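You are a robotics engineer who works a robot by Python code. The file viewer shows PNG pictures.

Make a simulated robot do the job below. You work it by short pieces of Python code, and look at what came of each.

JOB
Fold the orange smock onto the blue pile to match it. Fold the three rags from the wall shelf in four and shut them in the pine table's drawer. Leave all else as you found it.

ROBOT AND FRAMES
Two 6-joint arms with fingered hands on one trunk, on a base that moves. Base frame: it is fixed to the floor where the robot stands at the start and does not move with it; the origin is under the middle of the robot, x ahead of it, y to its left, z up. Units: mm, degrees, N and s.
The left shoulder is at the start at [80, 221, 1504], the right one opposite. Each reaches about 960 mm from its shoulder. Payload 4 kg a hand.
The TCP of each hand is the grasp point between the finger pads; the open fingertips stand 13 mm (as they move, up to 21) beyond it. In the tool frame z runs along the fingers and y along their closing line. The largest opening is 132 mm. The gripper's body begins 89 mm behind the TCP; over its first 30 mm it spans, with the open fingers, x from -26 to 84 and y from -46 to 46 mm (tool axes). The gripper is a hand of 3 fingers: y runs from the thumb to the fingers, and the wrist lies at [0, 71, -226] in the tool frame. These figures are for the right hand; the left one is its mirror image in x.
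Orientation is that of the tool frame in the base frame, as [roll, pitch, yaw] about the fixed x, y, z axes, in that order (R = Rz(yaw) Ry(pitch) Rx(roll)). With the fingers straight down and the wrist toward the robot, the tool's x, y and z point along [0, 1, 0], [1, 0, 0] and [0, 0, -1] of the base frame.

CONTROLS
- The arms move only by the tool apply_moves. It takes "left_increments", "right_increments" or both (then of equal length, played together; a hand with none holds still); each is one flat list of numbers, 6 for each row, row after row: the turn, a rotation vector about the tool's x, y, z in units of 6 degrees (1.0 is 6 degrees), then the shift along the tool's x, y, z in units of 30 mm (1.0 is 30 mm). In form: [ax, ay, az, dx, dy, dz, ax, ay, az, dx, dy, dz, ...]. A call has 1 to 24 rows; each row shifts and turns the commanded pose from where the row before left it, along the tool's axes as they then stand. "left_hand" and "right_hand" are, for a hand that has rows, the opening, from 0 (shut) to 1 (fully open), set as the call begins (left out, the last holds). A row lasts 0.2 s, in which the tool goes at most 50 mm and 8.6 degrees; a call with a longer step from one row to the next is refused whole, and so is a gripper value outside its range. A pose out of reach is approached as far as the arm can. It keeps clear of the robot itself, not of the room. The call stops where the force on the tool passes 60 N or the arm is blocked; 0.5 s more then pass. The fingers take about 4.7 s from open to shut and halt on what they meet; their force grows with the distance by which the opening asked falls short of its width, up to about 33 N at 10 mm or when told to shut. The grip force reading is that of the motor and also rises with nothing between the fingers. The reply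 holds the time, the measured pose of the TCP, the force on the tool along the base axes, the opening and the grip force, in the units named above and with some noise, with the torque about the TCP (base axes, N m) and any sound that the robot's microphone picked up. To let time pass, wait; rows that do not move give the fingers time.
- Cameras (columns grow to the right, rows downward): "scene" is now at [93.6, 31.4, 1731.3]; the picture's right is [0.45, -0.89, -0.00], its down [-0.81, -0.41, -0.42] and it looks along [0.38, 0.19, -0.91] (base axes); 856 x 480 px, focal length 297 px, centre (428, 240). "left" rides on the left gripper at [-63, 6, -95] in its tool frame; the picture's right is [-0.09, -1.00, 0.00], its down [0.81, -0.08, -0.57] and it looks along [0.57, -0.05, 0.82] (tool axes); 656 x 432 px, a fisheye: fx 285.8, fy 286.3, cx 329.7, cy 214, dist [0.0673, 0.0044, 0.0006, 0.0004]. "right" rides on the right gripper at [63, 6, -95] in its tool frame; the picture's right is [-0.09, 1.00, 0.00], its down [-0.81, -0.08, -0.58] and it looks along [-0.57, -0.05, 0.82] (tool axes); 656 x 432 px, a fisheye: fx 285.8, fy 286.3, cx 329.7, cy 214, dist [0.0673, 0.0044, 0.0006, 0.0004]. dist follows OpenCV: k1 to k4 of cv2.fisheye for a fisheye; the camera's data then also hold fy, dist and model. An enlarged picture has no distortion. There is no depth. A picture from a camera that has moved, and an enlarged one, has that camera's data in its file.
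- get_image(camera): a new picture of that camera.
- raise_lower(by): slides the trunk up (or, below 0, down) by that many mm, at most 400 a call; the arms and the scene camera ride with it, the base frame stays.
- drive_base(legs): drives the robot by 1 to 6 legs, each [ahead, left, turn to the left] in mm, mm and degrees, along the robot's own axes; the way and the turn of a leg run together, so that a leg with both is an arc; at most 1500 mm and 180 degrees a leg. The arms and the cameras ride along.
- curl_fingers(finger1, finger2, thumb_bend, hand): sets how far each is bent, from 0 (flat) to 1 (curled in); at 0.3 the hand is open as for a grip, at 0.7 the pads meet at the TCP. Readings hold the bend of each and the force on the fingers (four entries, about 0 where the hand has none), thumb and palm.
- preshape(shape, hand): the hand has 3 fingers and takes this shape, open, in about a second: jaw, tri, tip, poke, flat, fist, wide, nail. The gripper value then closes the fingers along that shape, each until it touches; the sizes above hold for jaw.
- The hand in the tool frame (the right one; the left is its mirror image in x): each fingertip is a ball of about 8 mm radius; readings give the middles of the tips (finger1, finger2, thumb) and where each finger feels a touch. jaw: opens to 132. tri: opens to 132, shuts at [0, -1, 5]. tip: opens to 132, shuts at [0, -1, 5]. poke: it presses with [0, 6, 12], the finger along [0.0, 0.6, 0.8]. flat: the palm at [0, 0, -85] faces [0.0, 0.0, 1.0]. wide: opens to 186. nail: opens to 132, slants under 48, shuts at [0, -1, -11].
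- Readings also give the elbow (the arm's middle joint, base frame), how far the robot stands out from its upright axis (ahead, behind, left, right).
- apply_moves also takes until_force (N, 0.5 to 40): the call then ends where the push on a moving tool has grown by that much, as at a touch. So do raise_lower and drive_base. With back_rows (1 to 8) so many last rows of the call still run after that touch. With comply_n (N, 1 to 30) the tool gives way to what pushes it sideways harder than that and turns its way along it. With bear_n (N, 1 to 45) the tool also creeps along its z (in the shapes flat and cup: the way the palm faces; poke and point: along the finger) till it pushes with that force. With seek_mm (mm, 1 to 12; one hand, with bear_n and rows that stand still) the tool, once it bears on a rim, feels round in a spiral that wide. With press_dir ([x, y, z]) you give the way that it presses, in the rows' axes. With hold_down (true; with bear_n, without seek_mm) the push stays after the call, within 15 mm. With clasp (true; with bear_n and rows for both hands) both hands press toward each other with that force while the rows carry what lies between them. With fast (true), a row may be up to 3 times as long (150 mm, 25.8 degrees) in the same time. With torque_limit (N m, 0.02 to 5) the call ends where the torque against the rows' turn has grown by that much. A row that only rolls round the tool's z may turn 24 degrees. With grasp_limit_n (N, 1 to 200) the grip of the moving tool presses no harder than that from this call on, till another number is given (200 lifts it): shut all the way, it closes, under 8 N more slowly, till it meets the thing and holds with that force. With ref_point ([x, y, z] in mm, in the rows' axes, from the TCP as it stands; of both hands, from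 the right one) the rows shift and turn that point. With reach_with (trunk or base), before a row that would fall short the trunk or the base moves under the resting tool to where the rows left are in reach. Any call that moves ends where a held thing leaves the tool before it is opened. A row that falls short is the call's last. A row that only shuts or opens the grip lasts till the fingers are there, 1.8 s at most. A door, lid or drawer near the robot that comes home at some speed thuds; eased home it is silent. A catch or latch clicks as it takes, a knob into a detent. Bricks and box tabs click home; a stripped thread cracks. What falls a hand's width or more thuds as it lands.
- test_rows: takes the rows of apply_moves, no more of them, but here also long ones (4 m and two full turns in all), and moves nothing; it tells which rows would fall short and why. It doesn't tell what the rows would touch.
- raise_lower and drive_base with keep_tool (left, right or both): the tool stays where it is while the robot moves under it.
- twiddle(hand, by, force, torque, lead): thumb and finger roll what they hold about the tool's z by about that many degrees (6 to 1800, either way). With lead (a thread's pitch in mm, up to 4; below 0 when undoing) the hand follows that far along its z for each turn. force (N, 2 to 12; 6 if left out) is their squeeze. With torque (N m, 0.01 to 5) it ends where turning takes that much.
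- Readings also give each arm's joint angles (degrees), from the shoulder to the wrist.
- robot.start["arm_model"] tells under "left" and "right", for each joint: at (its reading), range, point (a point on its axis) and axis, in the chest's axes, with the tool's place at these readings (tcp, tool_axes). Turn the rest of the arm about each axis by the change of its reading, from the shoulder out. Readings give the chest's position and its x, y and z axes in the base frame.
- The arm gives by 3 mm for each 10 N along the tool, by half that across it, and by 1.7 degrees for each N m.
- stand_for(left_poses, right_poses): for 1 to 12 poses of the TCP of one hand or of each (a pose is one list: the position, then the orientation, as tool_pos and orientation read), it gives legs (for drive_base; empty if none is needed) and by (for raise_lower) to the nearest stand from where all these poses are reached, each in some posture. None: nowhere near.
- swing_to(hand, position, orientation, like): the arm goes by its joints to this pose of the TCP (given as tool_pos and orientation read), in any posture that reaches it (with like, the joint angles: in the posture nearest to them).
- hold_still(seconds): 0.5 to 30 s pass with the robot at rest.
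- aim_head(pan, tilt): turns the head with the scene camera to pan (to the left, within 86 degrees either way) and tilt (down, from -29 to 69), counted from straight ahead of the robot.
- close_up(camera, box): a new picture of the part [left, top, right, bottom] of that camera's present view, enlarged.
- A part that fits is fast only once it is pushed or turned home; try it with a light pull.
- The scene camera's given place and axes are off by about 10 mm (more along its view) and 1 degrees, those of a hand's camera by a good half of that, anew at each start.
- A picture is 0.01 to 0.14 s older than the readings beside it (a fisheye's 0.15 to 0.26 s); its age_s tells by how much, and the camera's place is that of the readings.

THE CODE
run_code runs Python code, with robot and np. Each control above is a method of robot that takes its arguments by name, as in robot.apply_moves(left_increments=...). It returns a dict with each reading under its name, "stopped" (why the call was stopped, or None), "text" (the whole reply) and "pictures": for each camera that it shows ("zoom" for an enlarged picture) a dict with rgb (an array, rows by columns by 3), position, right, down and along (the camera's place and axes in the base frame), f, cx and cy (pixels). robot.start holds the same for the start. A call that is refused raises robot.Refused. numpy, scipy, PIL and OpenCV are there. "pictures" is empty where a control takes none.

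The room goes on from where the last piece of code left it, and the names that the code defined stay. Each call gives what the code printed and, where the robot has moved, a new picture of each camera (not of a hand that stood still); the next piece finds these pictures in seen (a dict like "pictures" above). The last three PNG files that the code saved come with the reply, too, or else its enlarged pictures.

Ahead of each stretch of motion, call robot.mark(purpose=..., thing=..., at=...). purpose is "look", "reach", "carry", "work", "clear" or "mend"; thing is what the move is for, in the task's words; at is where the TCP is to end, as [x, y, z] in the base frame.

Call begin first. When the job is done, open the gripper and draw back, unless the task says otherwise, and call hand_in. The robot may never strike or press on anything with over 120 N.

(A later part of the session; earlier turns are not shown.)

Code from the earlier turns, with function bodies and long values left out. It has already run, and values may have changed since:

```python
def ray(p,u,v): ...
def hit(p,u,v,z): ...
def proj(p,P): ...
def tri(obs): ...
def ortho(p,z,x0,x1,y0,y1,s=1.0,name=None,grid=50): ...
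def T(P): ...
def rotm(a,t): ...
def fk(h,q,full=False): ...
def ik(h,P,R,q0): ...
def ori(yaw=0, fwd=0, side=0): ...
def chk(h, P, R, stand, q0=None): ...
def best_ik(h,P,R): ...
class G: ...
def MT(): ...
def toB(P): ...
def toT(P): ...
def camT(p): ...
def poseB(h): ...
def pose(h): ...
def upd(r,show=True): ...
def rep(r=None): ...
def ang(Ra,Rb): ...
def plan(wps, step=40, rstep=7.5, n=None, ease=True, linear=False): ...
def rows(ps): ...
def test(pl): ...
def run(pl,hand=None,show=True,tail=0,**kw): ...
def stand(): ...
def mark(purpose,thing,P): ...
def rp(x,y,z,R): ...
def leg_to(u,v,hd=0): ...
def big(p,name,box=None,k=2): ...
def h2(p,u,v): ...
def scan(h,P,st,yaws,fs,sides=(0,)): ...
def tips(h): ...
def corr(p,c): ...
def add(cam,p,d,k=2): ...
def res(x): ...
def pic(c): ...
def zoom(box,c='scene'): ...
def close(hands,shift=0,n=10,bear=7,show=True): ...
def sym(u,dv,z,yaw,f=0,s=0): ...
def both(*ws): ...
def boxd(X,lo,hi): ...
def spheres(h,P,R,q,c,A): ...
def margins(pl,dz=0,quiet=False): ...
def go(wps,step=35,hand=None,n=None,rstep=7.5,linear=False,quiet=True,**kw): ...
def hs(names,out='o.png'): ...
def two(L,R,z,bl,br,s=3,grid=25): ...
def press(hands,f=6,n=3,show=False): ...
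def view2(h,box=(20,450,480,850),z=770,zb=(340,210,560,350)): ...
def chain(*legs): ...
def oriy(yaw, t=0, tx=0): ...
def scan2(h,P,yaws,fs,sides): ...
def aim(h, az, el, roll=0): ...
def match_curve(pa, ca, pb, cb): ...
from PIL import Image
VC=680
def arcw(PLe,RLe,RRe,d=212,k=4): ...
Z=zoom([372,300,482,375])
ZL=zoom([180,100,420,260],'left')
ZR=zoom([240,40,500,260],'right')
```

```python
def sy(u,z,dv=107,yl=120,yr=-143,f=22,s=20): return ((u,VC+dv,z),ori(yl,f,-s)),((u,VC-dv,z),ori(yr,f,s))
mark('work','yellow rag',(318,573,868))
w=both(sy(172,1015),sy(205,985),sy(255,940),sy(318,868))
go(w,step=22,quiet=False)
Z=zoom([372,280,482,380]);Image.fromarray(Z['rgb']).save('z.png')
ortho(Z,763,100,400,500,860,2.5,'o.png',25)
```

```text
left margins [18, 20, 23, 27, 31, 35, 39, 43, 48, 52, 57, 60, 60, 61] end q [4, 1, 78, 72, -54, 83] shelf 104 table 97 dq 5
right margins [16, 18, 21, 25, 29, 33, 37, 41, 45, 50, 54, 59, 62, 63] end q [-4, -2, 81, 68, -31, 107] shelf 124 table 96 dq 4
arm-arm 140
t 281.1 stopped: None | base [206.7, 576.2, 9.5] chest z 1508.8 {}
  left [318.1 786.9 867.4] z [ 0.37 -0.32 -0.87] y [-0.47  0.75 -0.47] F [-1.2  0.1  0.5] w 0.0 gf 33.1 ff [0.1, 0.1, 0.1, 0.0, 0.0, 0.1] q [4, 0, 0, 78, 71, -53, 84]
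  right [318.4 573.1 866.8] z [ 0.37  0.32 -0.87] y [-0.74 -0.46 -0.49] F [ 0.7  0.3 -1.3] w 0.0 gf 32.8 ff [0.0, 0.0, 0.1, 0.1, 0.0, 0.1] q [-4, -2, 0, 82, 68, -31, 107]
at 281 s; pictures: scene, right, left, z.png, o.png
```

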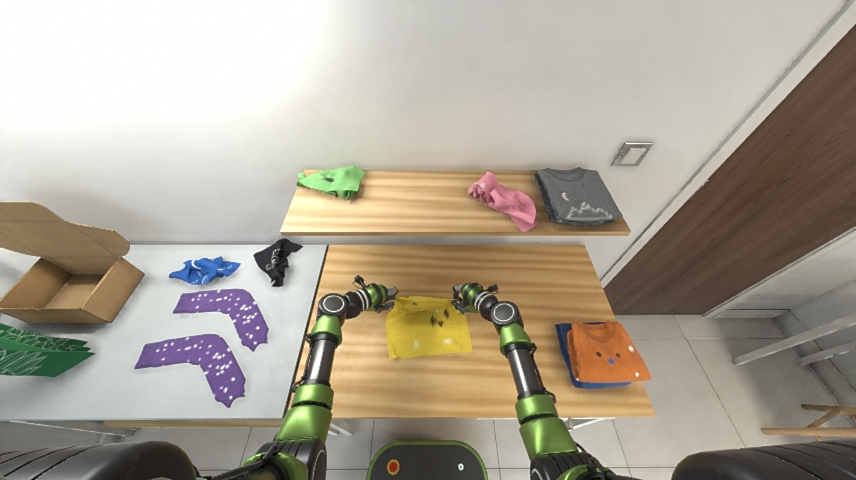

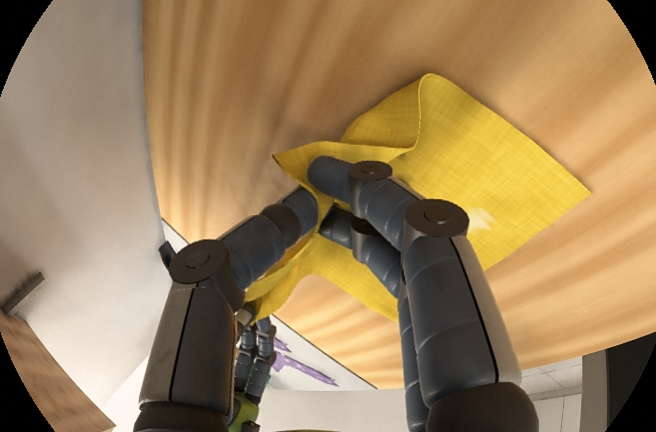

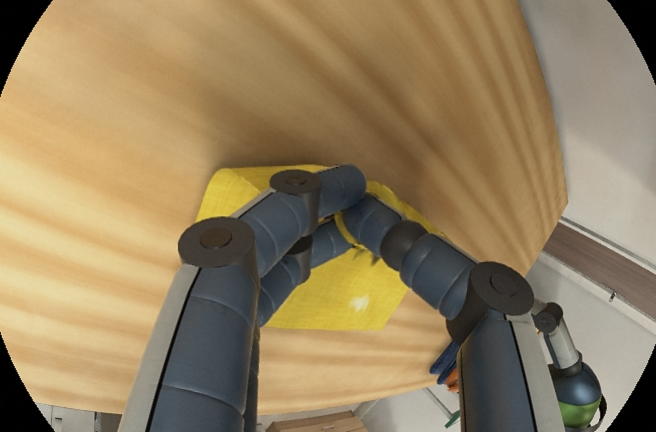

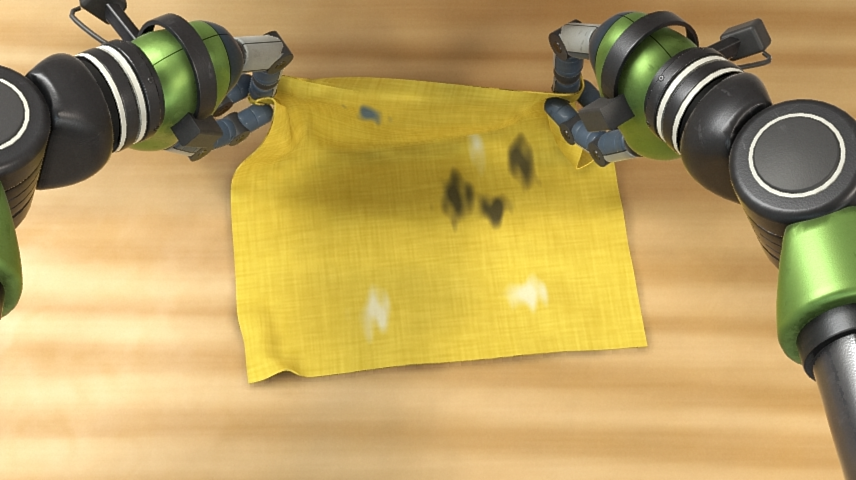

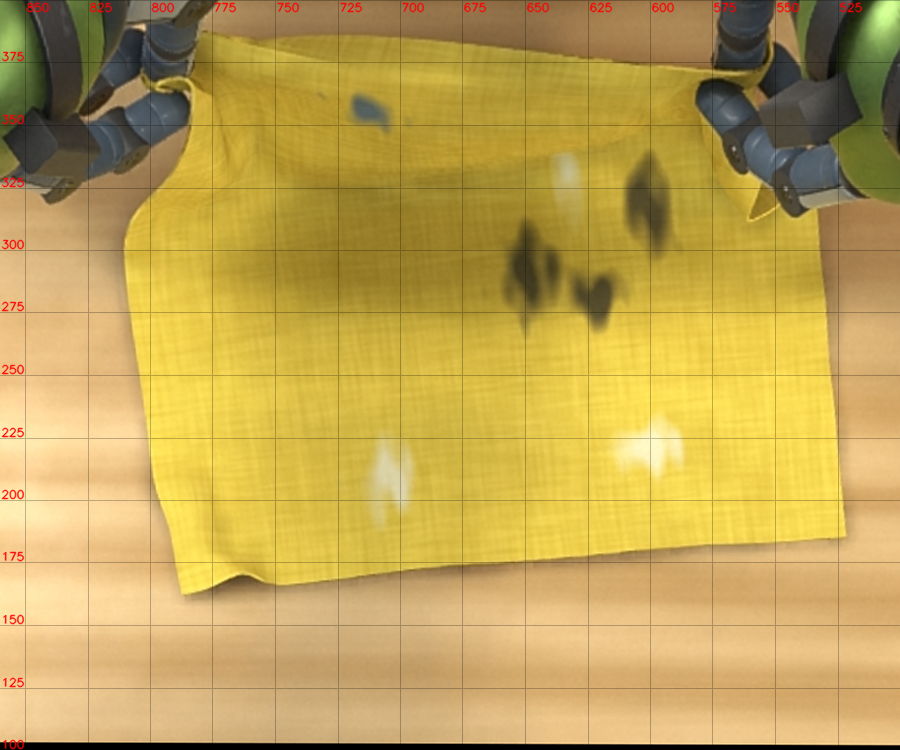

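```python
def two_(PL,PR,yl,yr,f,s): return ((PL,ori(yl,f,-s)),(PR,ori(yr,f,s)))
mark('work','yellow rag',(191,554,786))
w=both(two_((272,783,868),(283,567,868),122,-145,20,18),two_((222,778,845),(238,560,845),126,-148,17,14),
       two_((188,774,812),(206,555,812),130,-150,14,10),two_((173,773,786),(192,554,786),132,-150,12,8))
go(w,step=18,quiet=False)
Z=zoom([372,290,482,380]);Image.fromarray(Z['rgb']).save('z.png')
ortho(Z,765,100,400,480,840,2.5,'o.png',25)
```

```text
left margins [61, 61, 61, 58, 56, 55, 53, 52, 51, 51, 51, 51] end q [-7, -15, 85, 55, -37, 103] shelf 122 table 32 dq 3
right margins [63, 61, 57, 54, 52, 50, 48, 46, 44, 42, 42, 42] end q [-10, -14, 84, 42, -24, 130] shelf 130 table 31 dq 3
arm-arm 134
t 284.0 stopped: None | base [206.7, 576.2, 9.5] chest z 1508.9 {}
  left [173.5 773.5 787.6] z [ 0.21 -0.14 -0.97] y [-0.65  0.72 -0.24] F [-0.5 -1.7  3.1] w 0.0 gf 32.8 ff [0.1, 0.0, 0.1, 0.1, 0.0, 0.0] q [-7, -15, 0, 86, 56, -37, 102]
  right [191.6 554.3 786.1] z [ 0.21  0.14 -0.97] y [-0.85 -0.47 -0.25] F [ 0.2  1.5 -0.6] w 0.0 gf 32.8 ff [0.1, 0.1, 0.0, 0.0, 0.0, 0.0] q [-10, -14, 0, 85, 43, -24, 130]
at 284 s; pictures: scene, right, left, z.png, o.png
```

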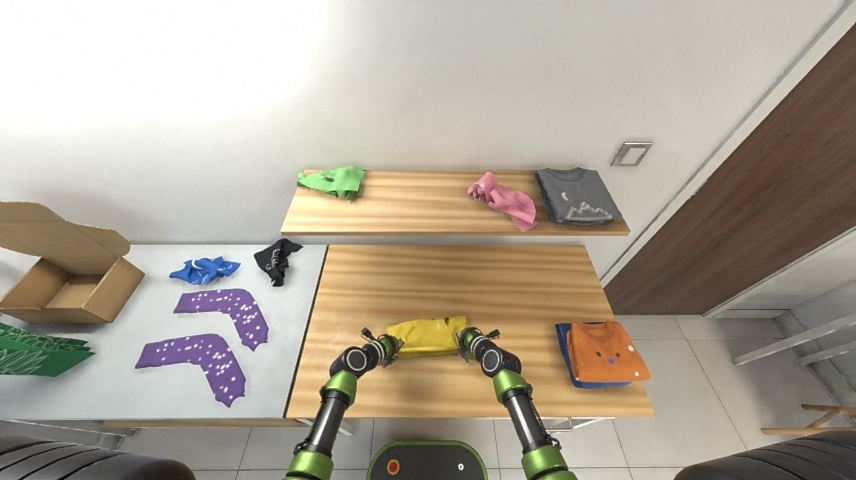

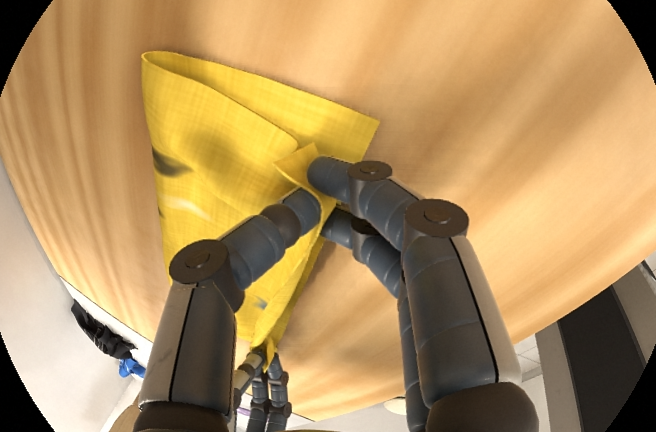

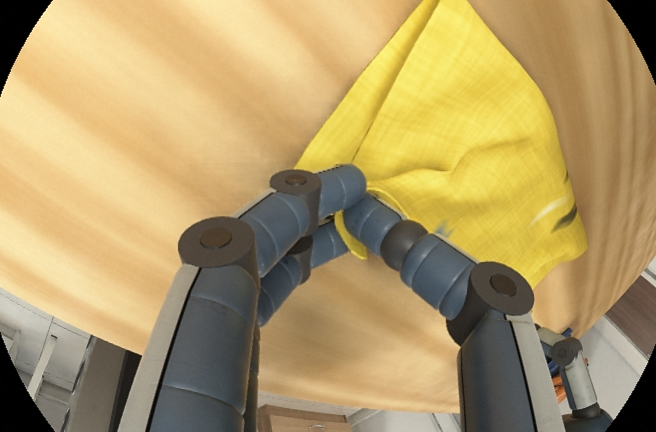

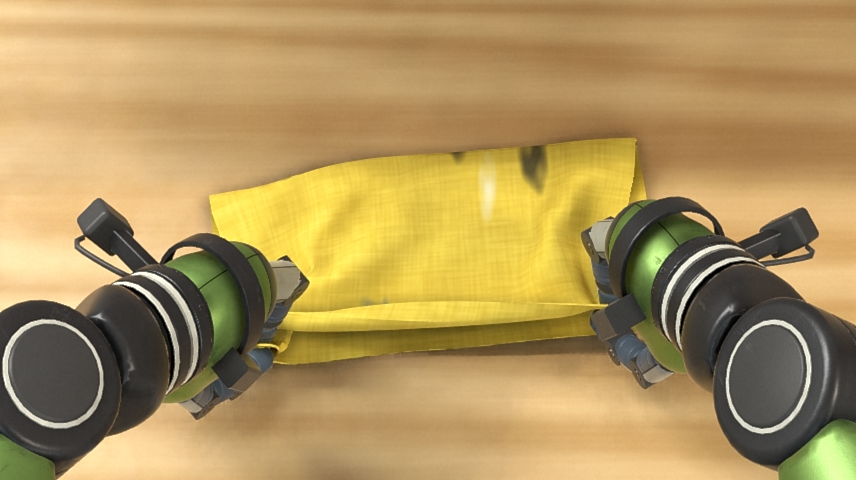

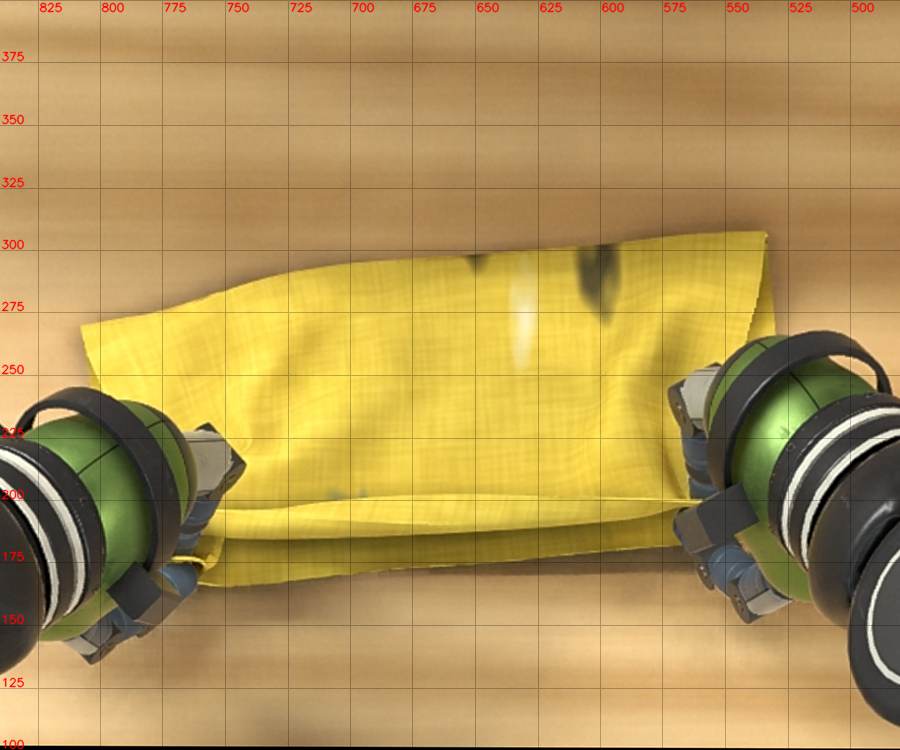

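```python
L=pic('left');R=pic('right')
two(L,R,765,(130,320,700,840),(130,320,490,630),s=4,grid=20)
ZL=zoom([280,110,440,280],'left');Image.fromarray(ZL['rgb']).save('zl.png')
ZR=zoom([230,90,400,260],'right');Image.fromarray(ZR['rgb']).save('zr.png')
```

```text
at 284 s; pictures: o.png, zl.png, zr.png
```

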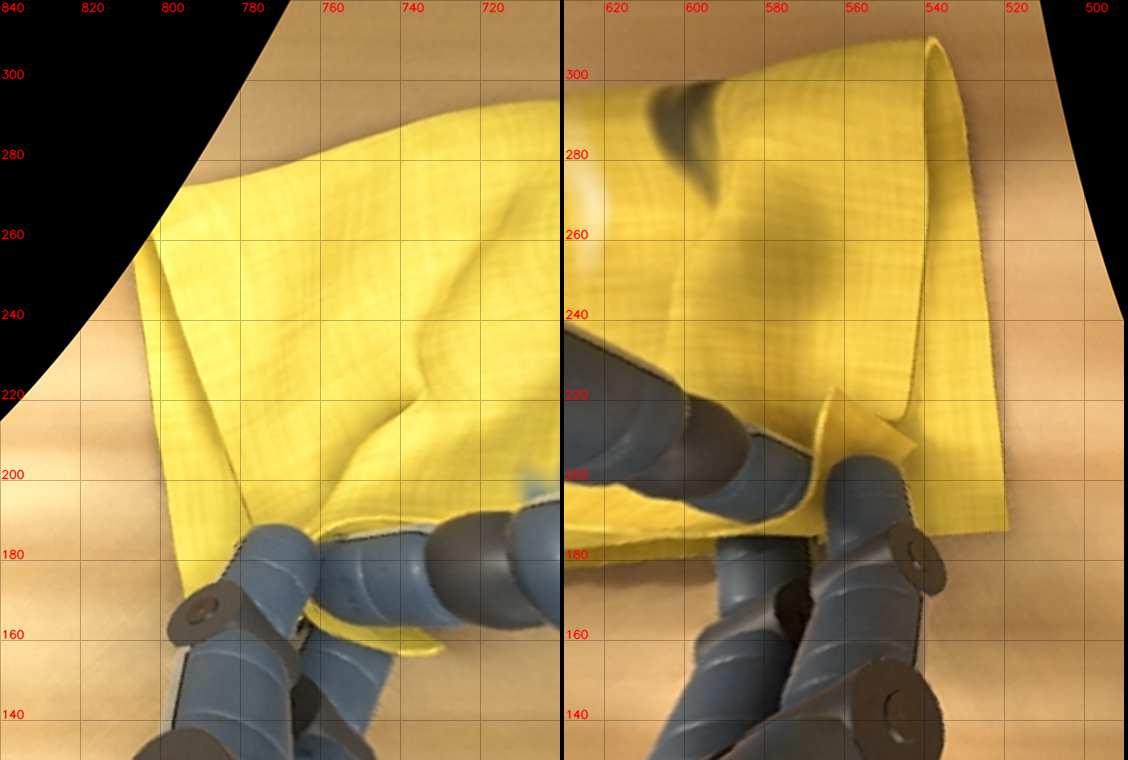

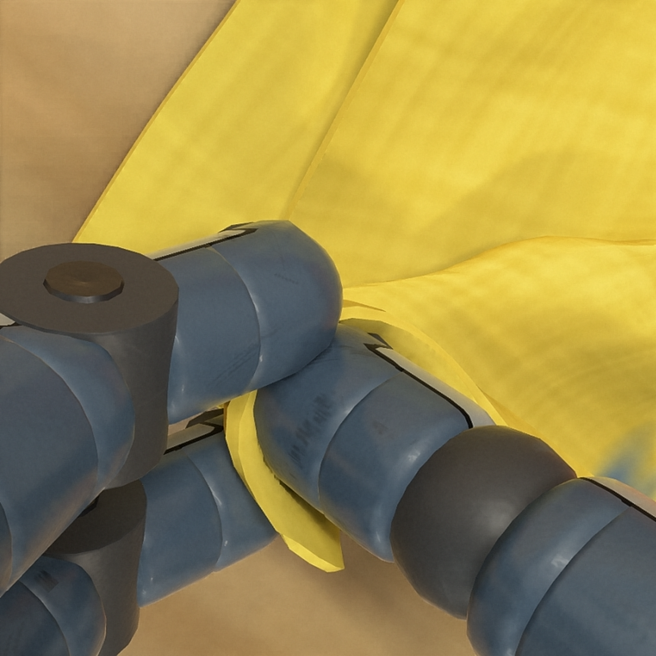

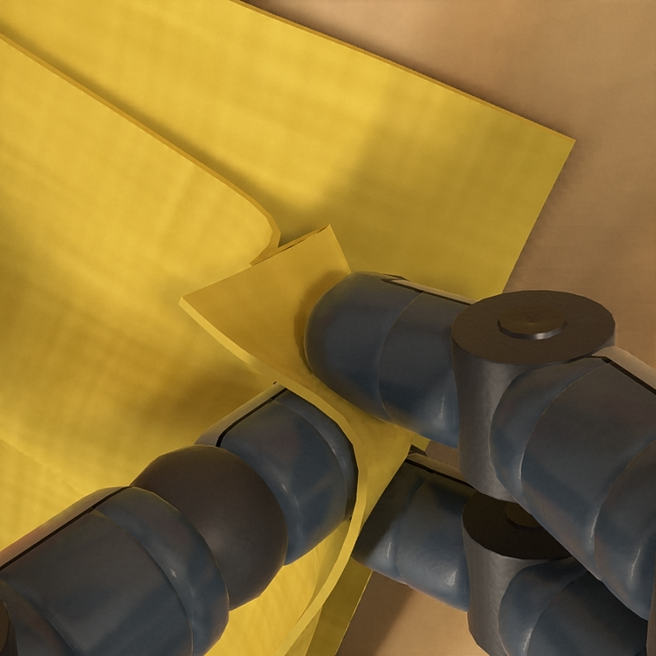

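```python
mark('work','yellow rag',(198,548,784))
w=both(two_((188,781,797),(197,550,792),136,-150,12,8),two_((192,785,784),(198,548,784),140,-150,10,6))
go(w,step=7,quiet=True)
Z=zoom([372,290,482,380]);
ortho(Z,765,100,400,480,840,2.5,'z.png',25)
L=pic('left');R=pic('right')
two(L,R,765,(130,320,700,840),(130,320,490,630),s=4,grid=20)
```

```text
t 286.1 stopped: None | base [206.7, 576.2, 9.5] chest z 1508.8 {}
  left [190.9 779.7 783.1] z [ 0.17 -0.12 -0.98] y [-0.75  0.63 -0.2 ] F [ -0.8 -17.9   2.7] w 0.0 gf 32.8 ff [0.0, 0.0, 0.0, 0.0, 0.0, 0.1] q [-8, -12, 0, 84, 48, -34, 116]
  right [198.9 551.3 784.4] z [ 0.17  0.1  -0.98] y [-0.85 -0.49 -0.2 ] F [ 0.4 18.2 -1.2] w 0.0 gf 32.8 ff [0.1, 0.1, 0.0, 0.0, 0.0, 0.0] q [-10, -12, 0, 84, 36, -26, 135]
at 286 s; pictures: scene, right, left, z.png, o.png
```

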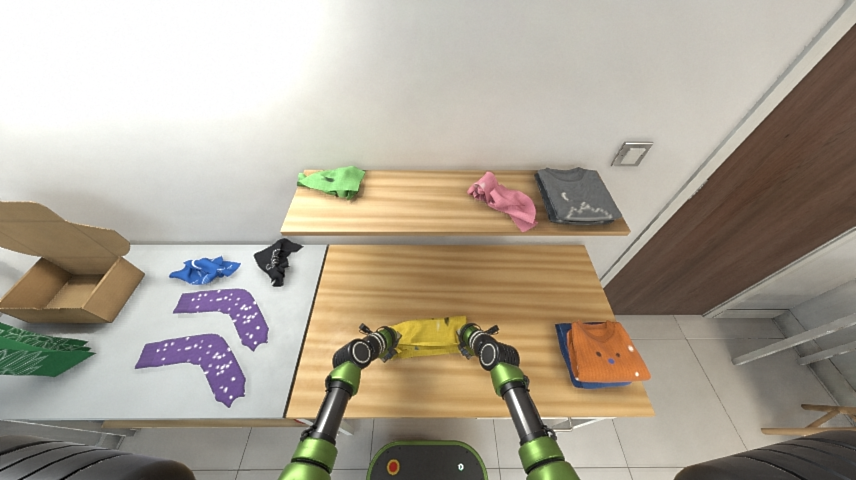

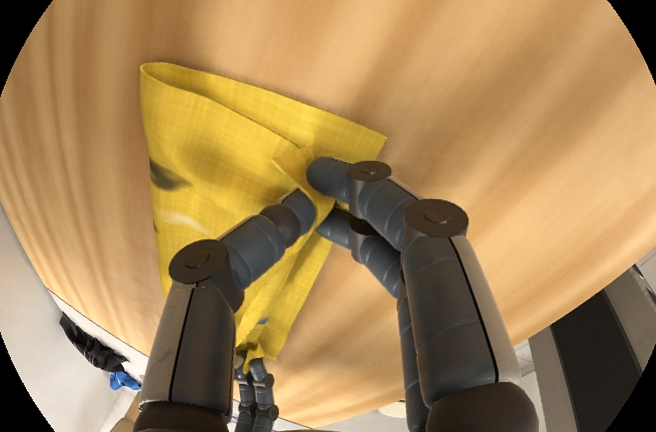

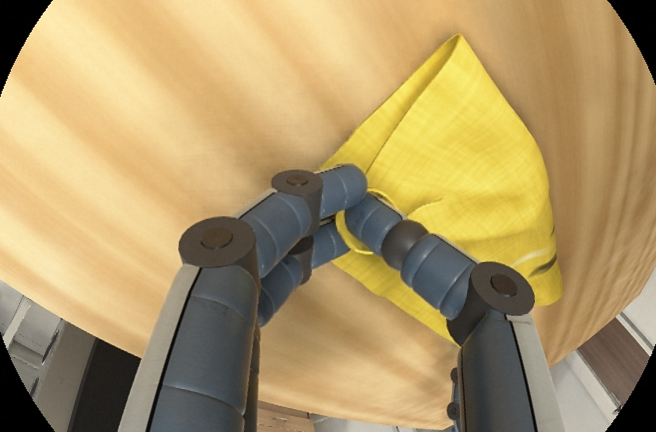

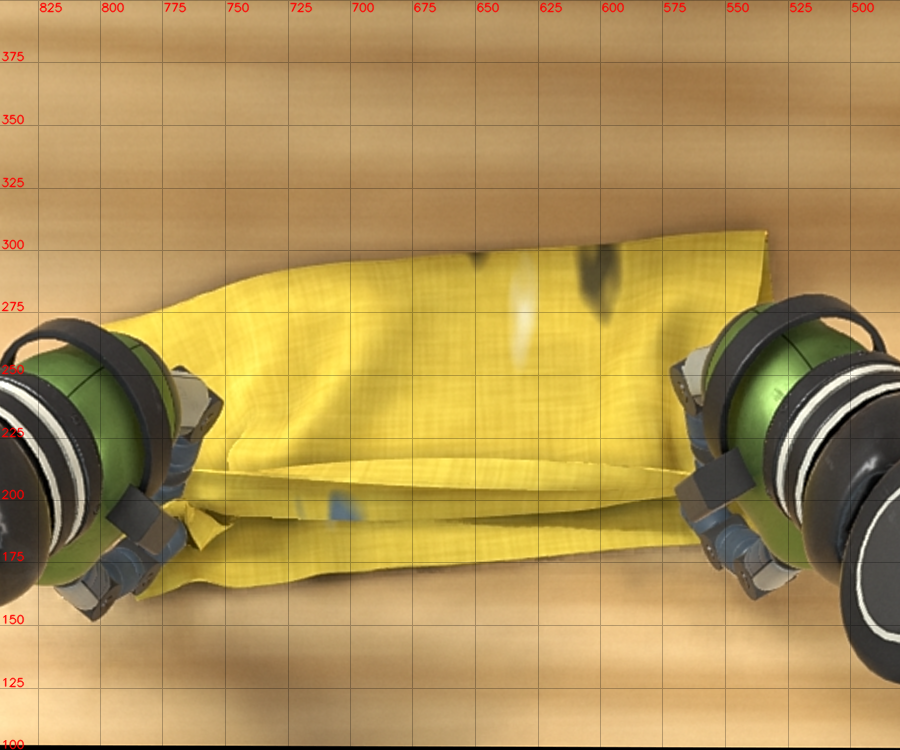

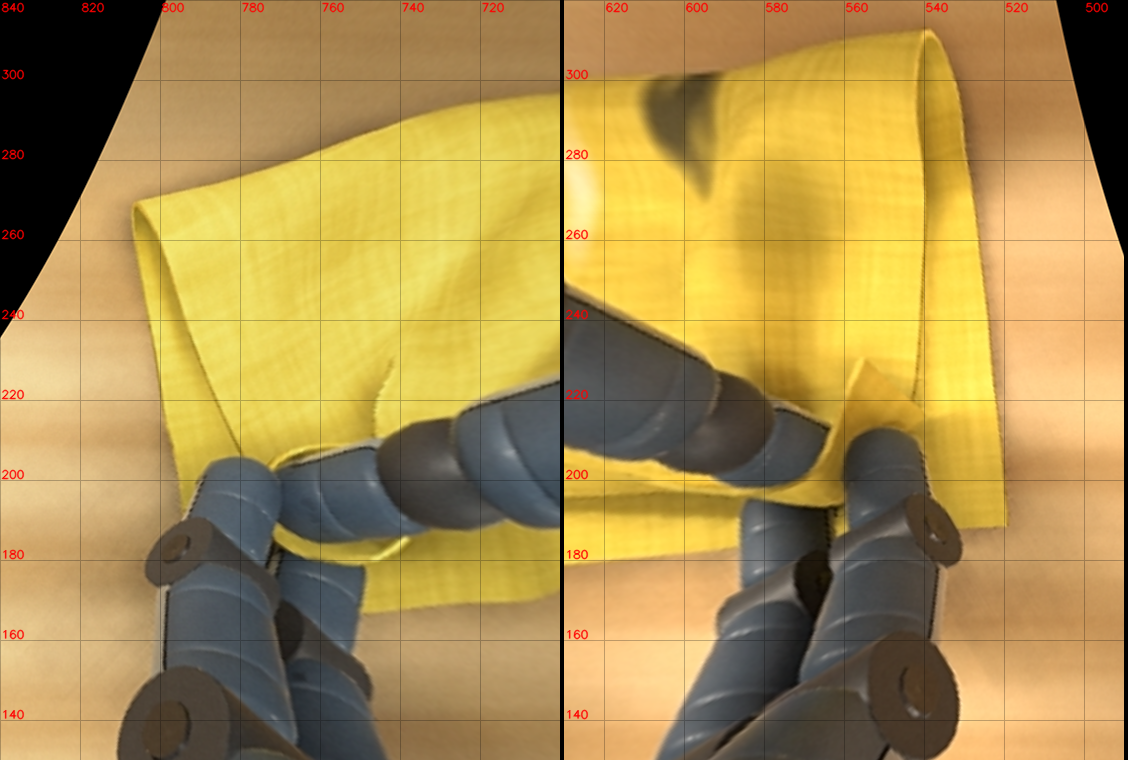

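```python
Z=zoom([392,315,466,365]);Image.fromarray(Z['rgb']).save('z.png')
ZR=zoom([200,170,380,390],'right');Image.fromarray(ZR['rgb']).save('zr.png')
ZL=zoom([300,140,560,380],'left');Image.fromarray(ZL['rgb']).save('zl.png')
```

```text
at 286 s; pictures: z.png, zr.png, zl.png
```

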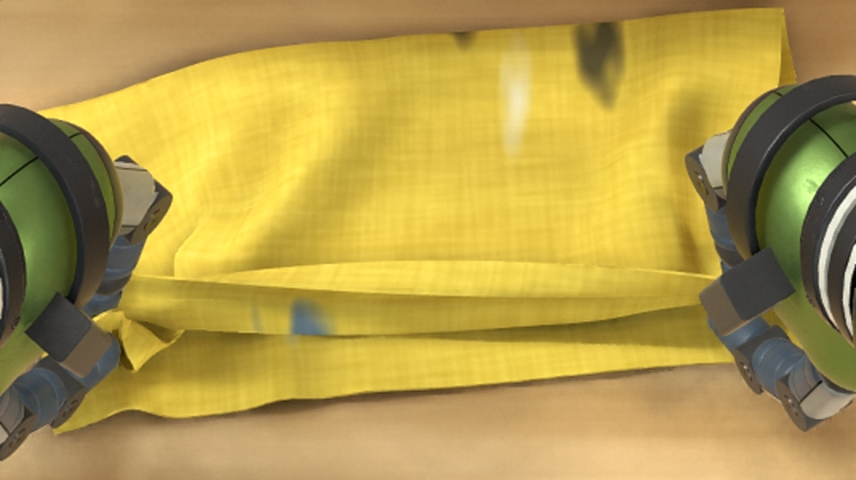

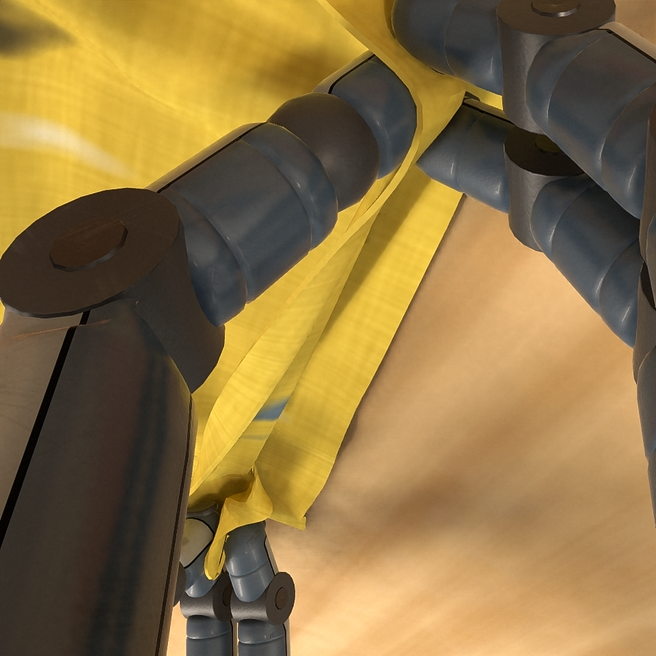

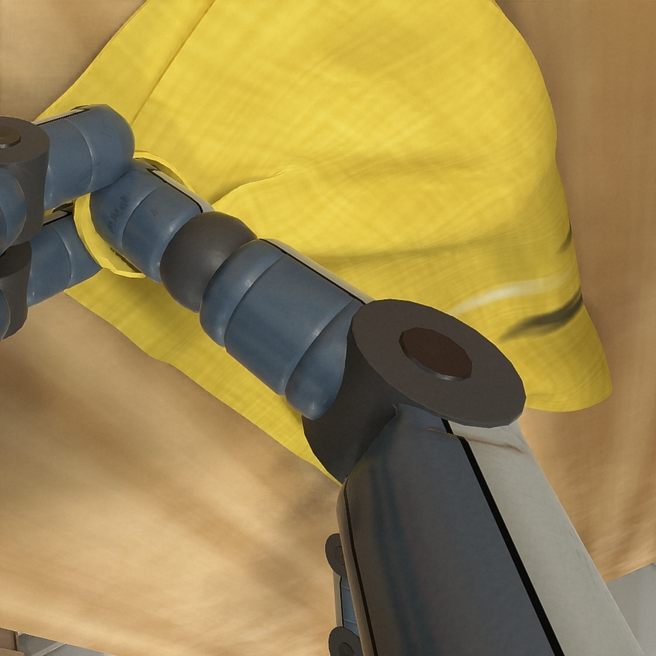

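```python
mark('mend','yellow rag',(211,554,786))
w=both(two_((205,777,815),(212,555,815),138,-150,12,8),two_((255,781,860),(265,560,866),136,-150,14,10),two_((312,785,858),(325,565,866),134,-150,16,10))
go(w,step=24,show=False)
w=both(two_((270,782,852),(275,560,862),138,-150,18,10),two_((232,779,822),(232,556,828),142,-152,20,8),two_((213,777,788),(210,554,788),146,-155,20,6))
go(w,step=18)
Z=zoom([372,290,482,380]);
ortho(Z,765,100,400,480,840,2.5,'z.png',25)
L=pic('left');R=pic('right')
two(L,R,765,(130,330,700,840),(130,330,490,630),s=4,grid=20)
```

```text
t 291.4 stopped: None | base [206.7, 576.2, 9.5] chest z 1508.8 {}
  left [212.6 777.2 787.6] z [ 0.34 -0.1  -0.93] y [-0.77  0.54 -0.34] F [ -1.  -11.    1.5] w 0.0 gf 32.9 ff [0.0, 0.0, 0.0, 0.0, 0.1, 0.1] q [-11, -13, 0, 82, 60, -18, 106]
  right [210.9 554.5 788. ] z [ 0.34  0.1  -0.93] y [-0.85 -0.38 -0.36] F [ 2.1 10.2 -1.8] w 0.0 gf 33.0 ff [0.1, 0.1, 0.0, 0.0, 0.1, 0.0] q [-14, -14, 0, 82, 42, -10, 132]
at 291 s; pictures: scene, right, left, z.png, o.png
```

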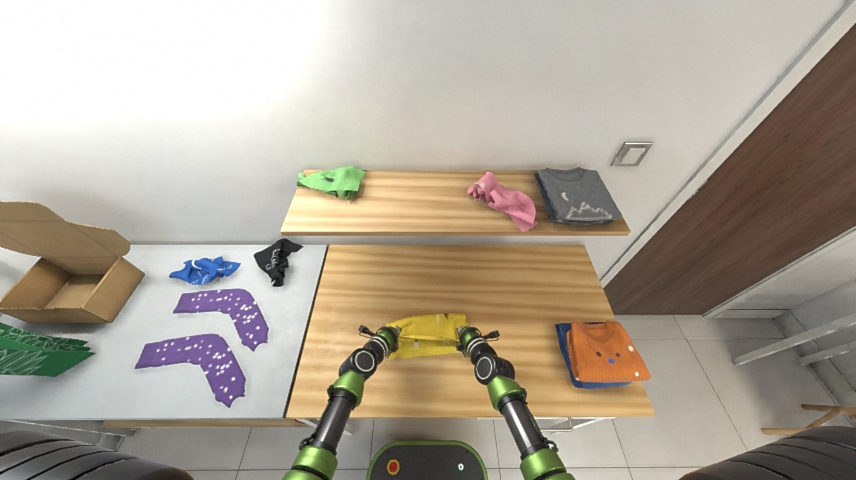

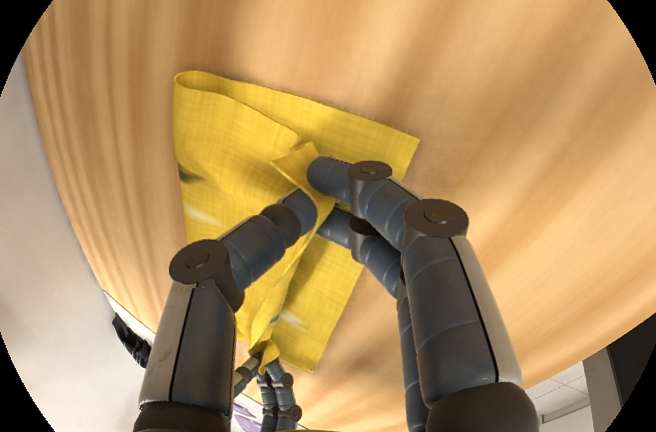

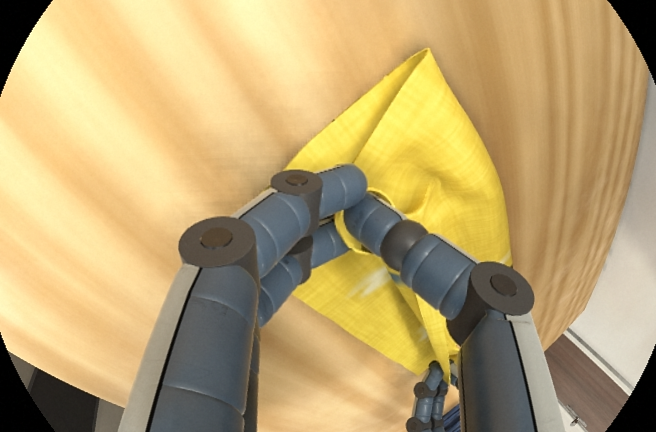

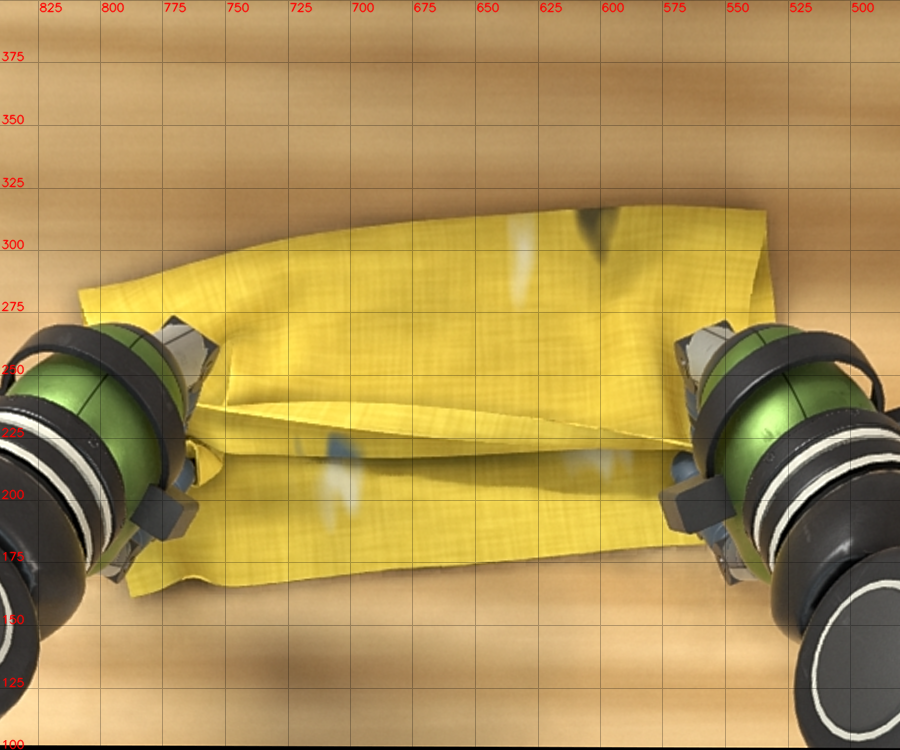

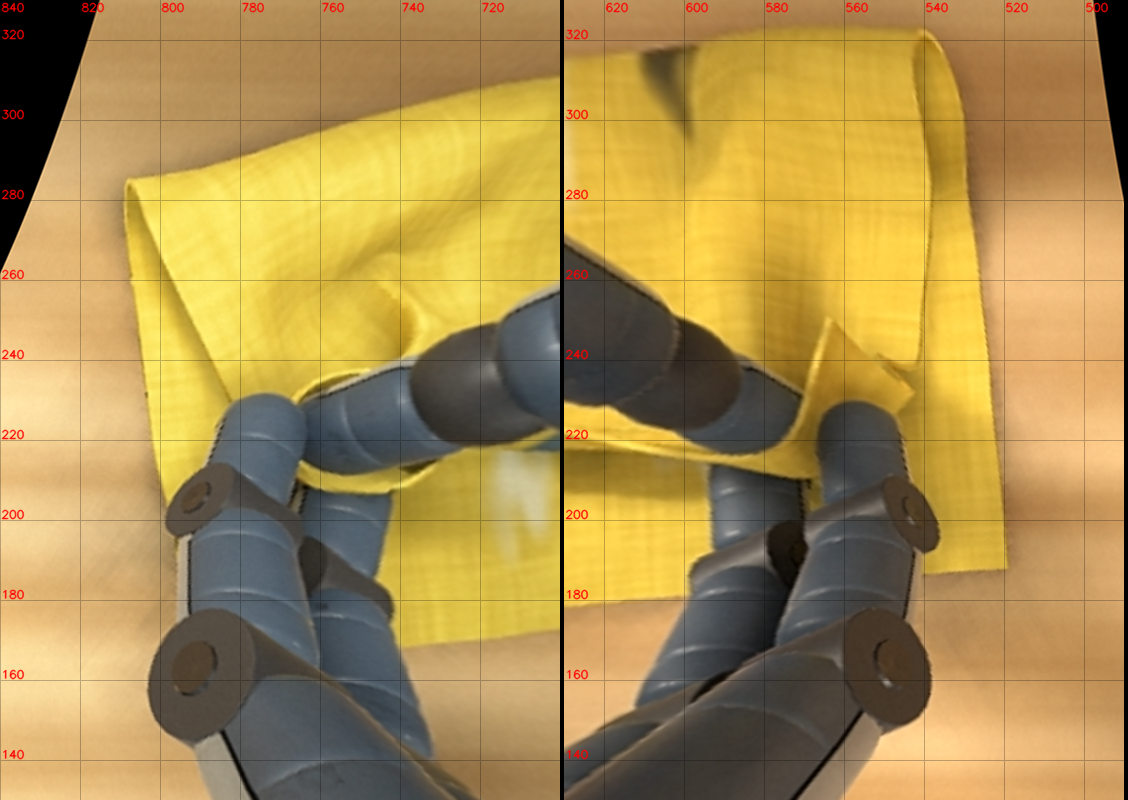

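```python
mark('clear','yellow rag',(140,510,830))
w=both(two_((204,783,784),(201,549,784),150,-152,4,2))
go(w,n=6,hand=0.25,show=False)
w=both(two_((170,797,780),(175,533,780),150,-150,0,0),two_((135,811,781),(150,516,781),150,-148,0,0),two_((118,826,830),(135,500,835),140,-135,5,0))
go(w,step=14)
Z=zoom([372,290,482,380]);
ortho(Z,765,100,400,480,840,2.5,'z.png',25)
L=pic('left');R=pic('right')
two(L,R,765,(130,330,700,840),(130,330,490,630),s=4,grid=20)
```

```text
t 297.1 stopped: None | base [206.7, 576.2, 9.5] chest z 1508.8 {}
  left [117.8 825.8 829.9] z [ 0.09  0.   -1.  ] y [-0.76  0.64 -0.06] F [0.3 0.2 0.5] w 34.4 gf 0.1 ff [0.0, 0.0, 0.0, 0.0, 0.1, 0.0] q [-4, -24, 0, 103, 32, -45, 127]
  right [134.6 499.7 835.5] z [ 0.09  0.   -1.  ] y [-0.7  -0.71 -0.07] F [-0.5 -0.9 -0.8] w 33.6 gf 0.0 ff [0.0, 0.0, 0.0, 0.1, 0.1, 0.0] q [-1, -21, 0, 102, 35, -51, 119]
at 297 s; pictures: scene, right, left, z.png, o.png
```

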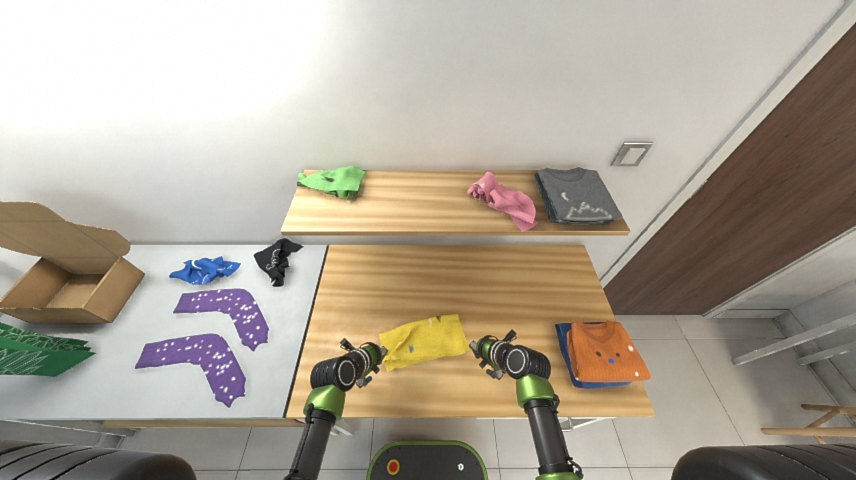

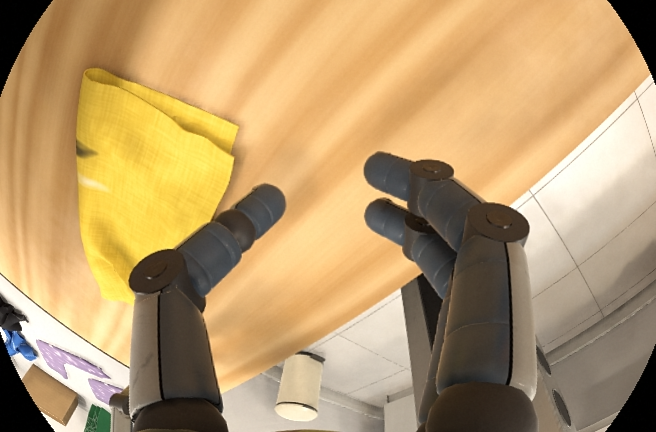

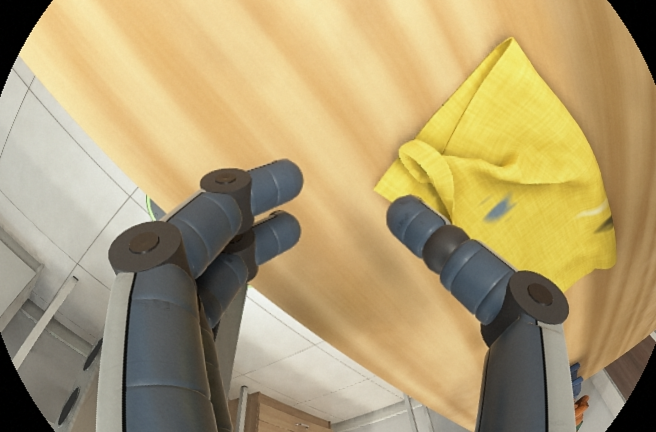

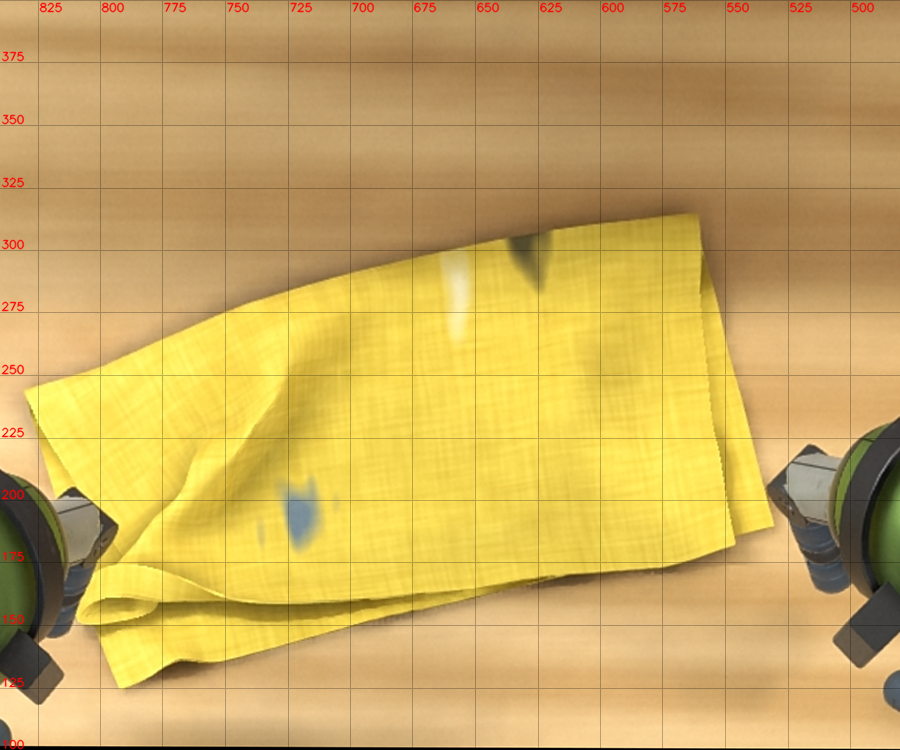

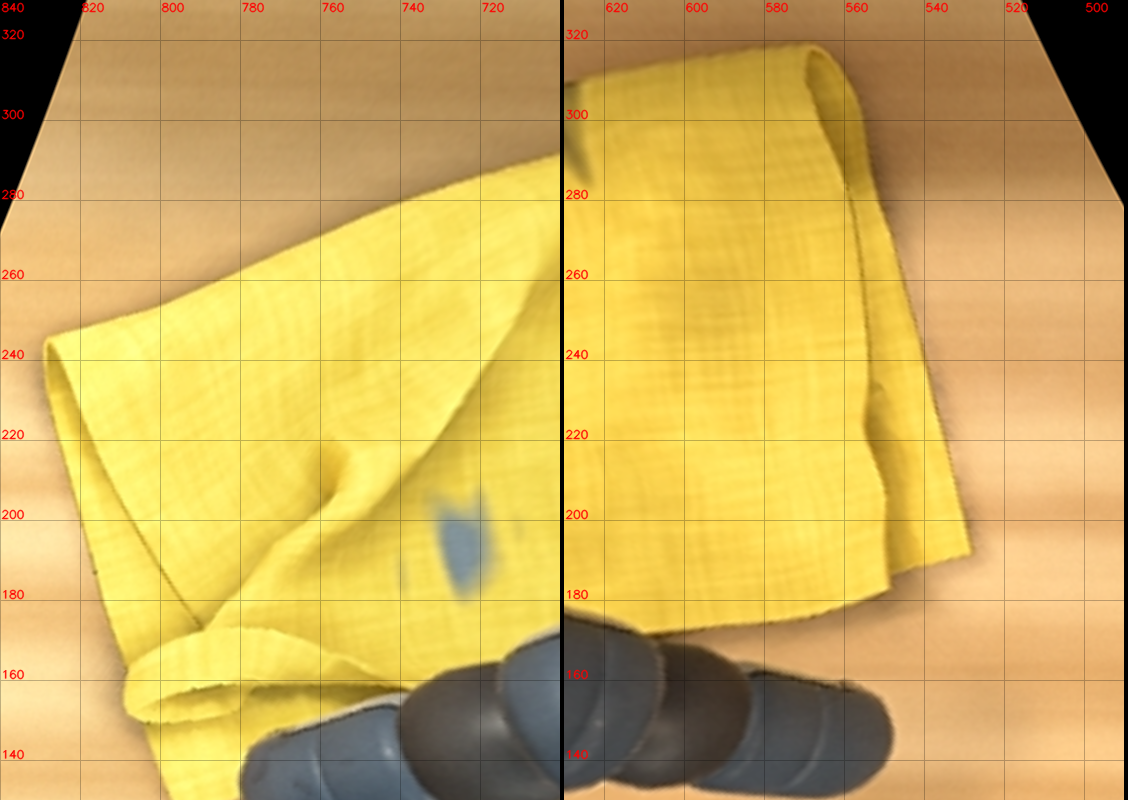

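```python
Z=zoom([370,335,420,378]);Image.fromarray(Z['rgb']).save('z.png')
ZL=zoom([365,110,495,240],'left');Image.fromarray(ZL['rgb']).save('zl.png')
ZR=zoom([80,200,220,340],'right');Image.fromarray(ZR['rgb']).save('zr.png')
print(L['position'],R['position'])
```

```text
[141.95542932 878.74353708 920.25363699] [166.51097274 447.30801419 937.88050869]
at 297 s; pictures: z.png, zl.png, zr.png
```

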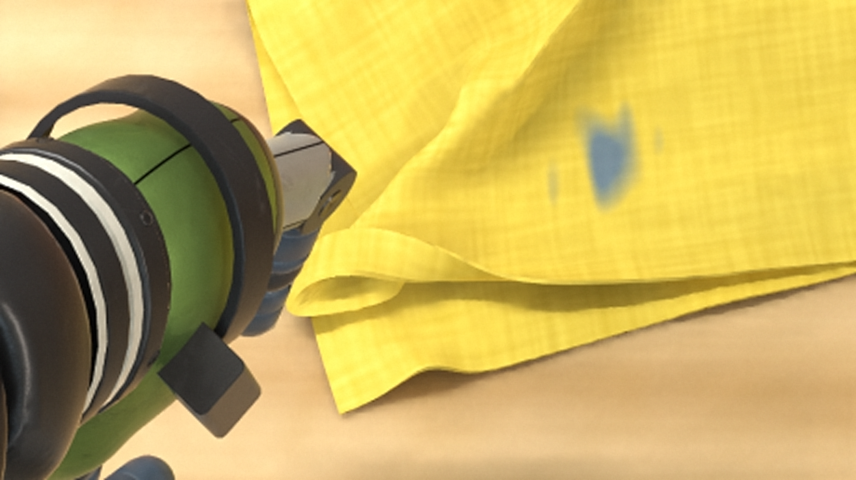

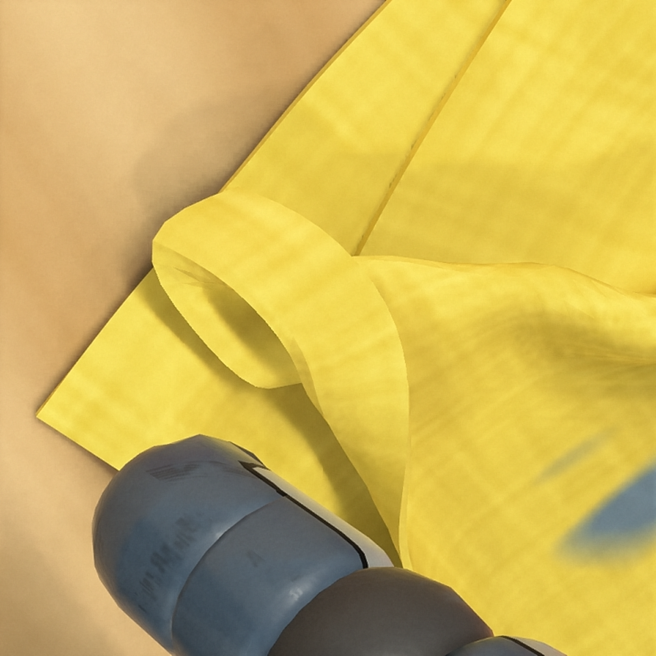

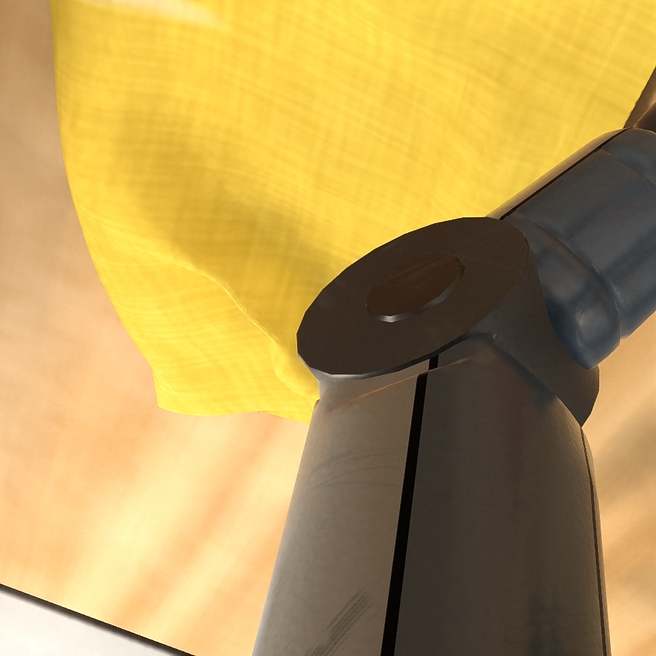

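```python
print(tri([(Z,287,303),(ZL,153,250)]))
print(tri([(Z,342,413),(ZL,38,414)]))
print(tri([(Z,404,283),(ZL,303,385)]))
print(tri([(Z,385,301),(ZL,258,387)]))
print(tri([(Z,385,228),(ZL,372,275)]))
print(tri([(Z,325,237),(ZL,235,195)]))
print(tri([(Z,500,280),(ZL,407,560)]))
print(tri([(Z,340,276),(ZL,225,285)]))
```

```text
(array([151.30573127, 808.53422503, 770.81282511]), [0.7088960600140527, 0.7088960600140002])
(array([125.56860914, 791.94633798, 759.92700259]), [0.05808167255191819, 0.058081672552007406])
(array([158.59905496, 776.35769726, 766.53147112]), [0.051667183090753015, 0.051667183090801004])
(array([153.18550938, 781.1625621 , 768.2983721 ]), [0.021911208801974946, 0.021911208802028913])
(array([174.37809917, 783.3374872 , 762.93145378]), [0.4341319304632637, 0.43413193046330806])
(array([168.6027077 , 801.81065005, 759.52371851]), [4.762979062106913, 4.762979062106765])
(array([157.10761369, 748.25882094, 776.79947595]), [0.8049050902885834, 0.804905090288474])
(array([158.5820278 , 795.26839143, 765.69614841]), [2.182186585349438, 2.182186585349352])
at 297 s; pictures: none, as the robot has not moved
```

```python
for yaw in (160,170,178):
    print(yaw)
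    pl=plan({'left':[((172,796,815),ori(yaw-5,2,0)),((186,791,783),ori(yaw,0,0))]},step=20);margins(pl)
    pl=plan({'left':[((158,794,776),ori(yaw,0,0))]},step=40);margins(pl)
print(robot.start['arm_model']['left'].keys() if isinstance(robot.start['arm_model']['left'],dict) else '')
```

```text
160
left margins [40, 32, 22, 13, 8, 4, 2] end q [-14, -9, 84, 7, -36, 169] shelf 215 table 44 dq 9
arm-arm 189
left margins [40, 30, 17, 7, 1] end q [-14, -13, 86, 7, -34, 170] shelf 243 table 37 dq 12
arm-arm 191
170
left margins [39, 29, 16, 4, -7, -12, -16, -17] end q [-16, -9, 84, -6, -36, 190] shelf 216 table 44 dq 12
arm-arm 189
left margins [41, 32, 20, 8, -4, -14, -19] end q [-17, -13, 86, -8, -34, 192] shelf 246 table 37 dq 12
arm-arm 191
178
left margins [40, 29, 16, 2, -10, -22, -27, -31, -33] end q [-18, -9, 84, -17, -37, 205] shelf 217 table 44 dq 13
arm-arm 189
left margins [40, 31, 19, 5, -7, -21, -31, -36] end q [-19, -12, 86, -18, -36, 208] shelf 247 table 37 dq 13
arm-arm 191
dict_keys(['at', 'range', 'point', 'axis', 'slides', 'tcp', 'tool_axes'])
at 297 s; pictures: none, as the robot has not moved
```

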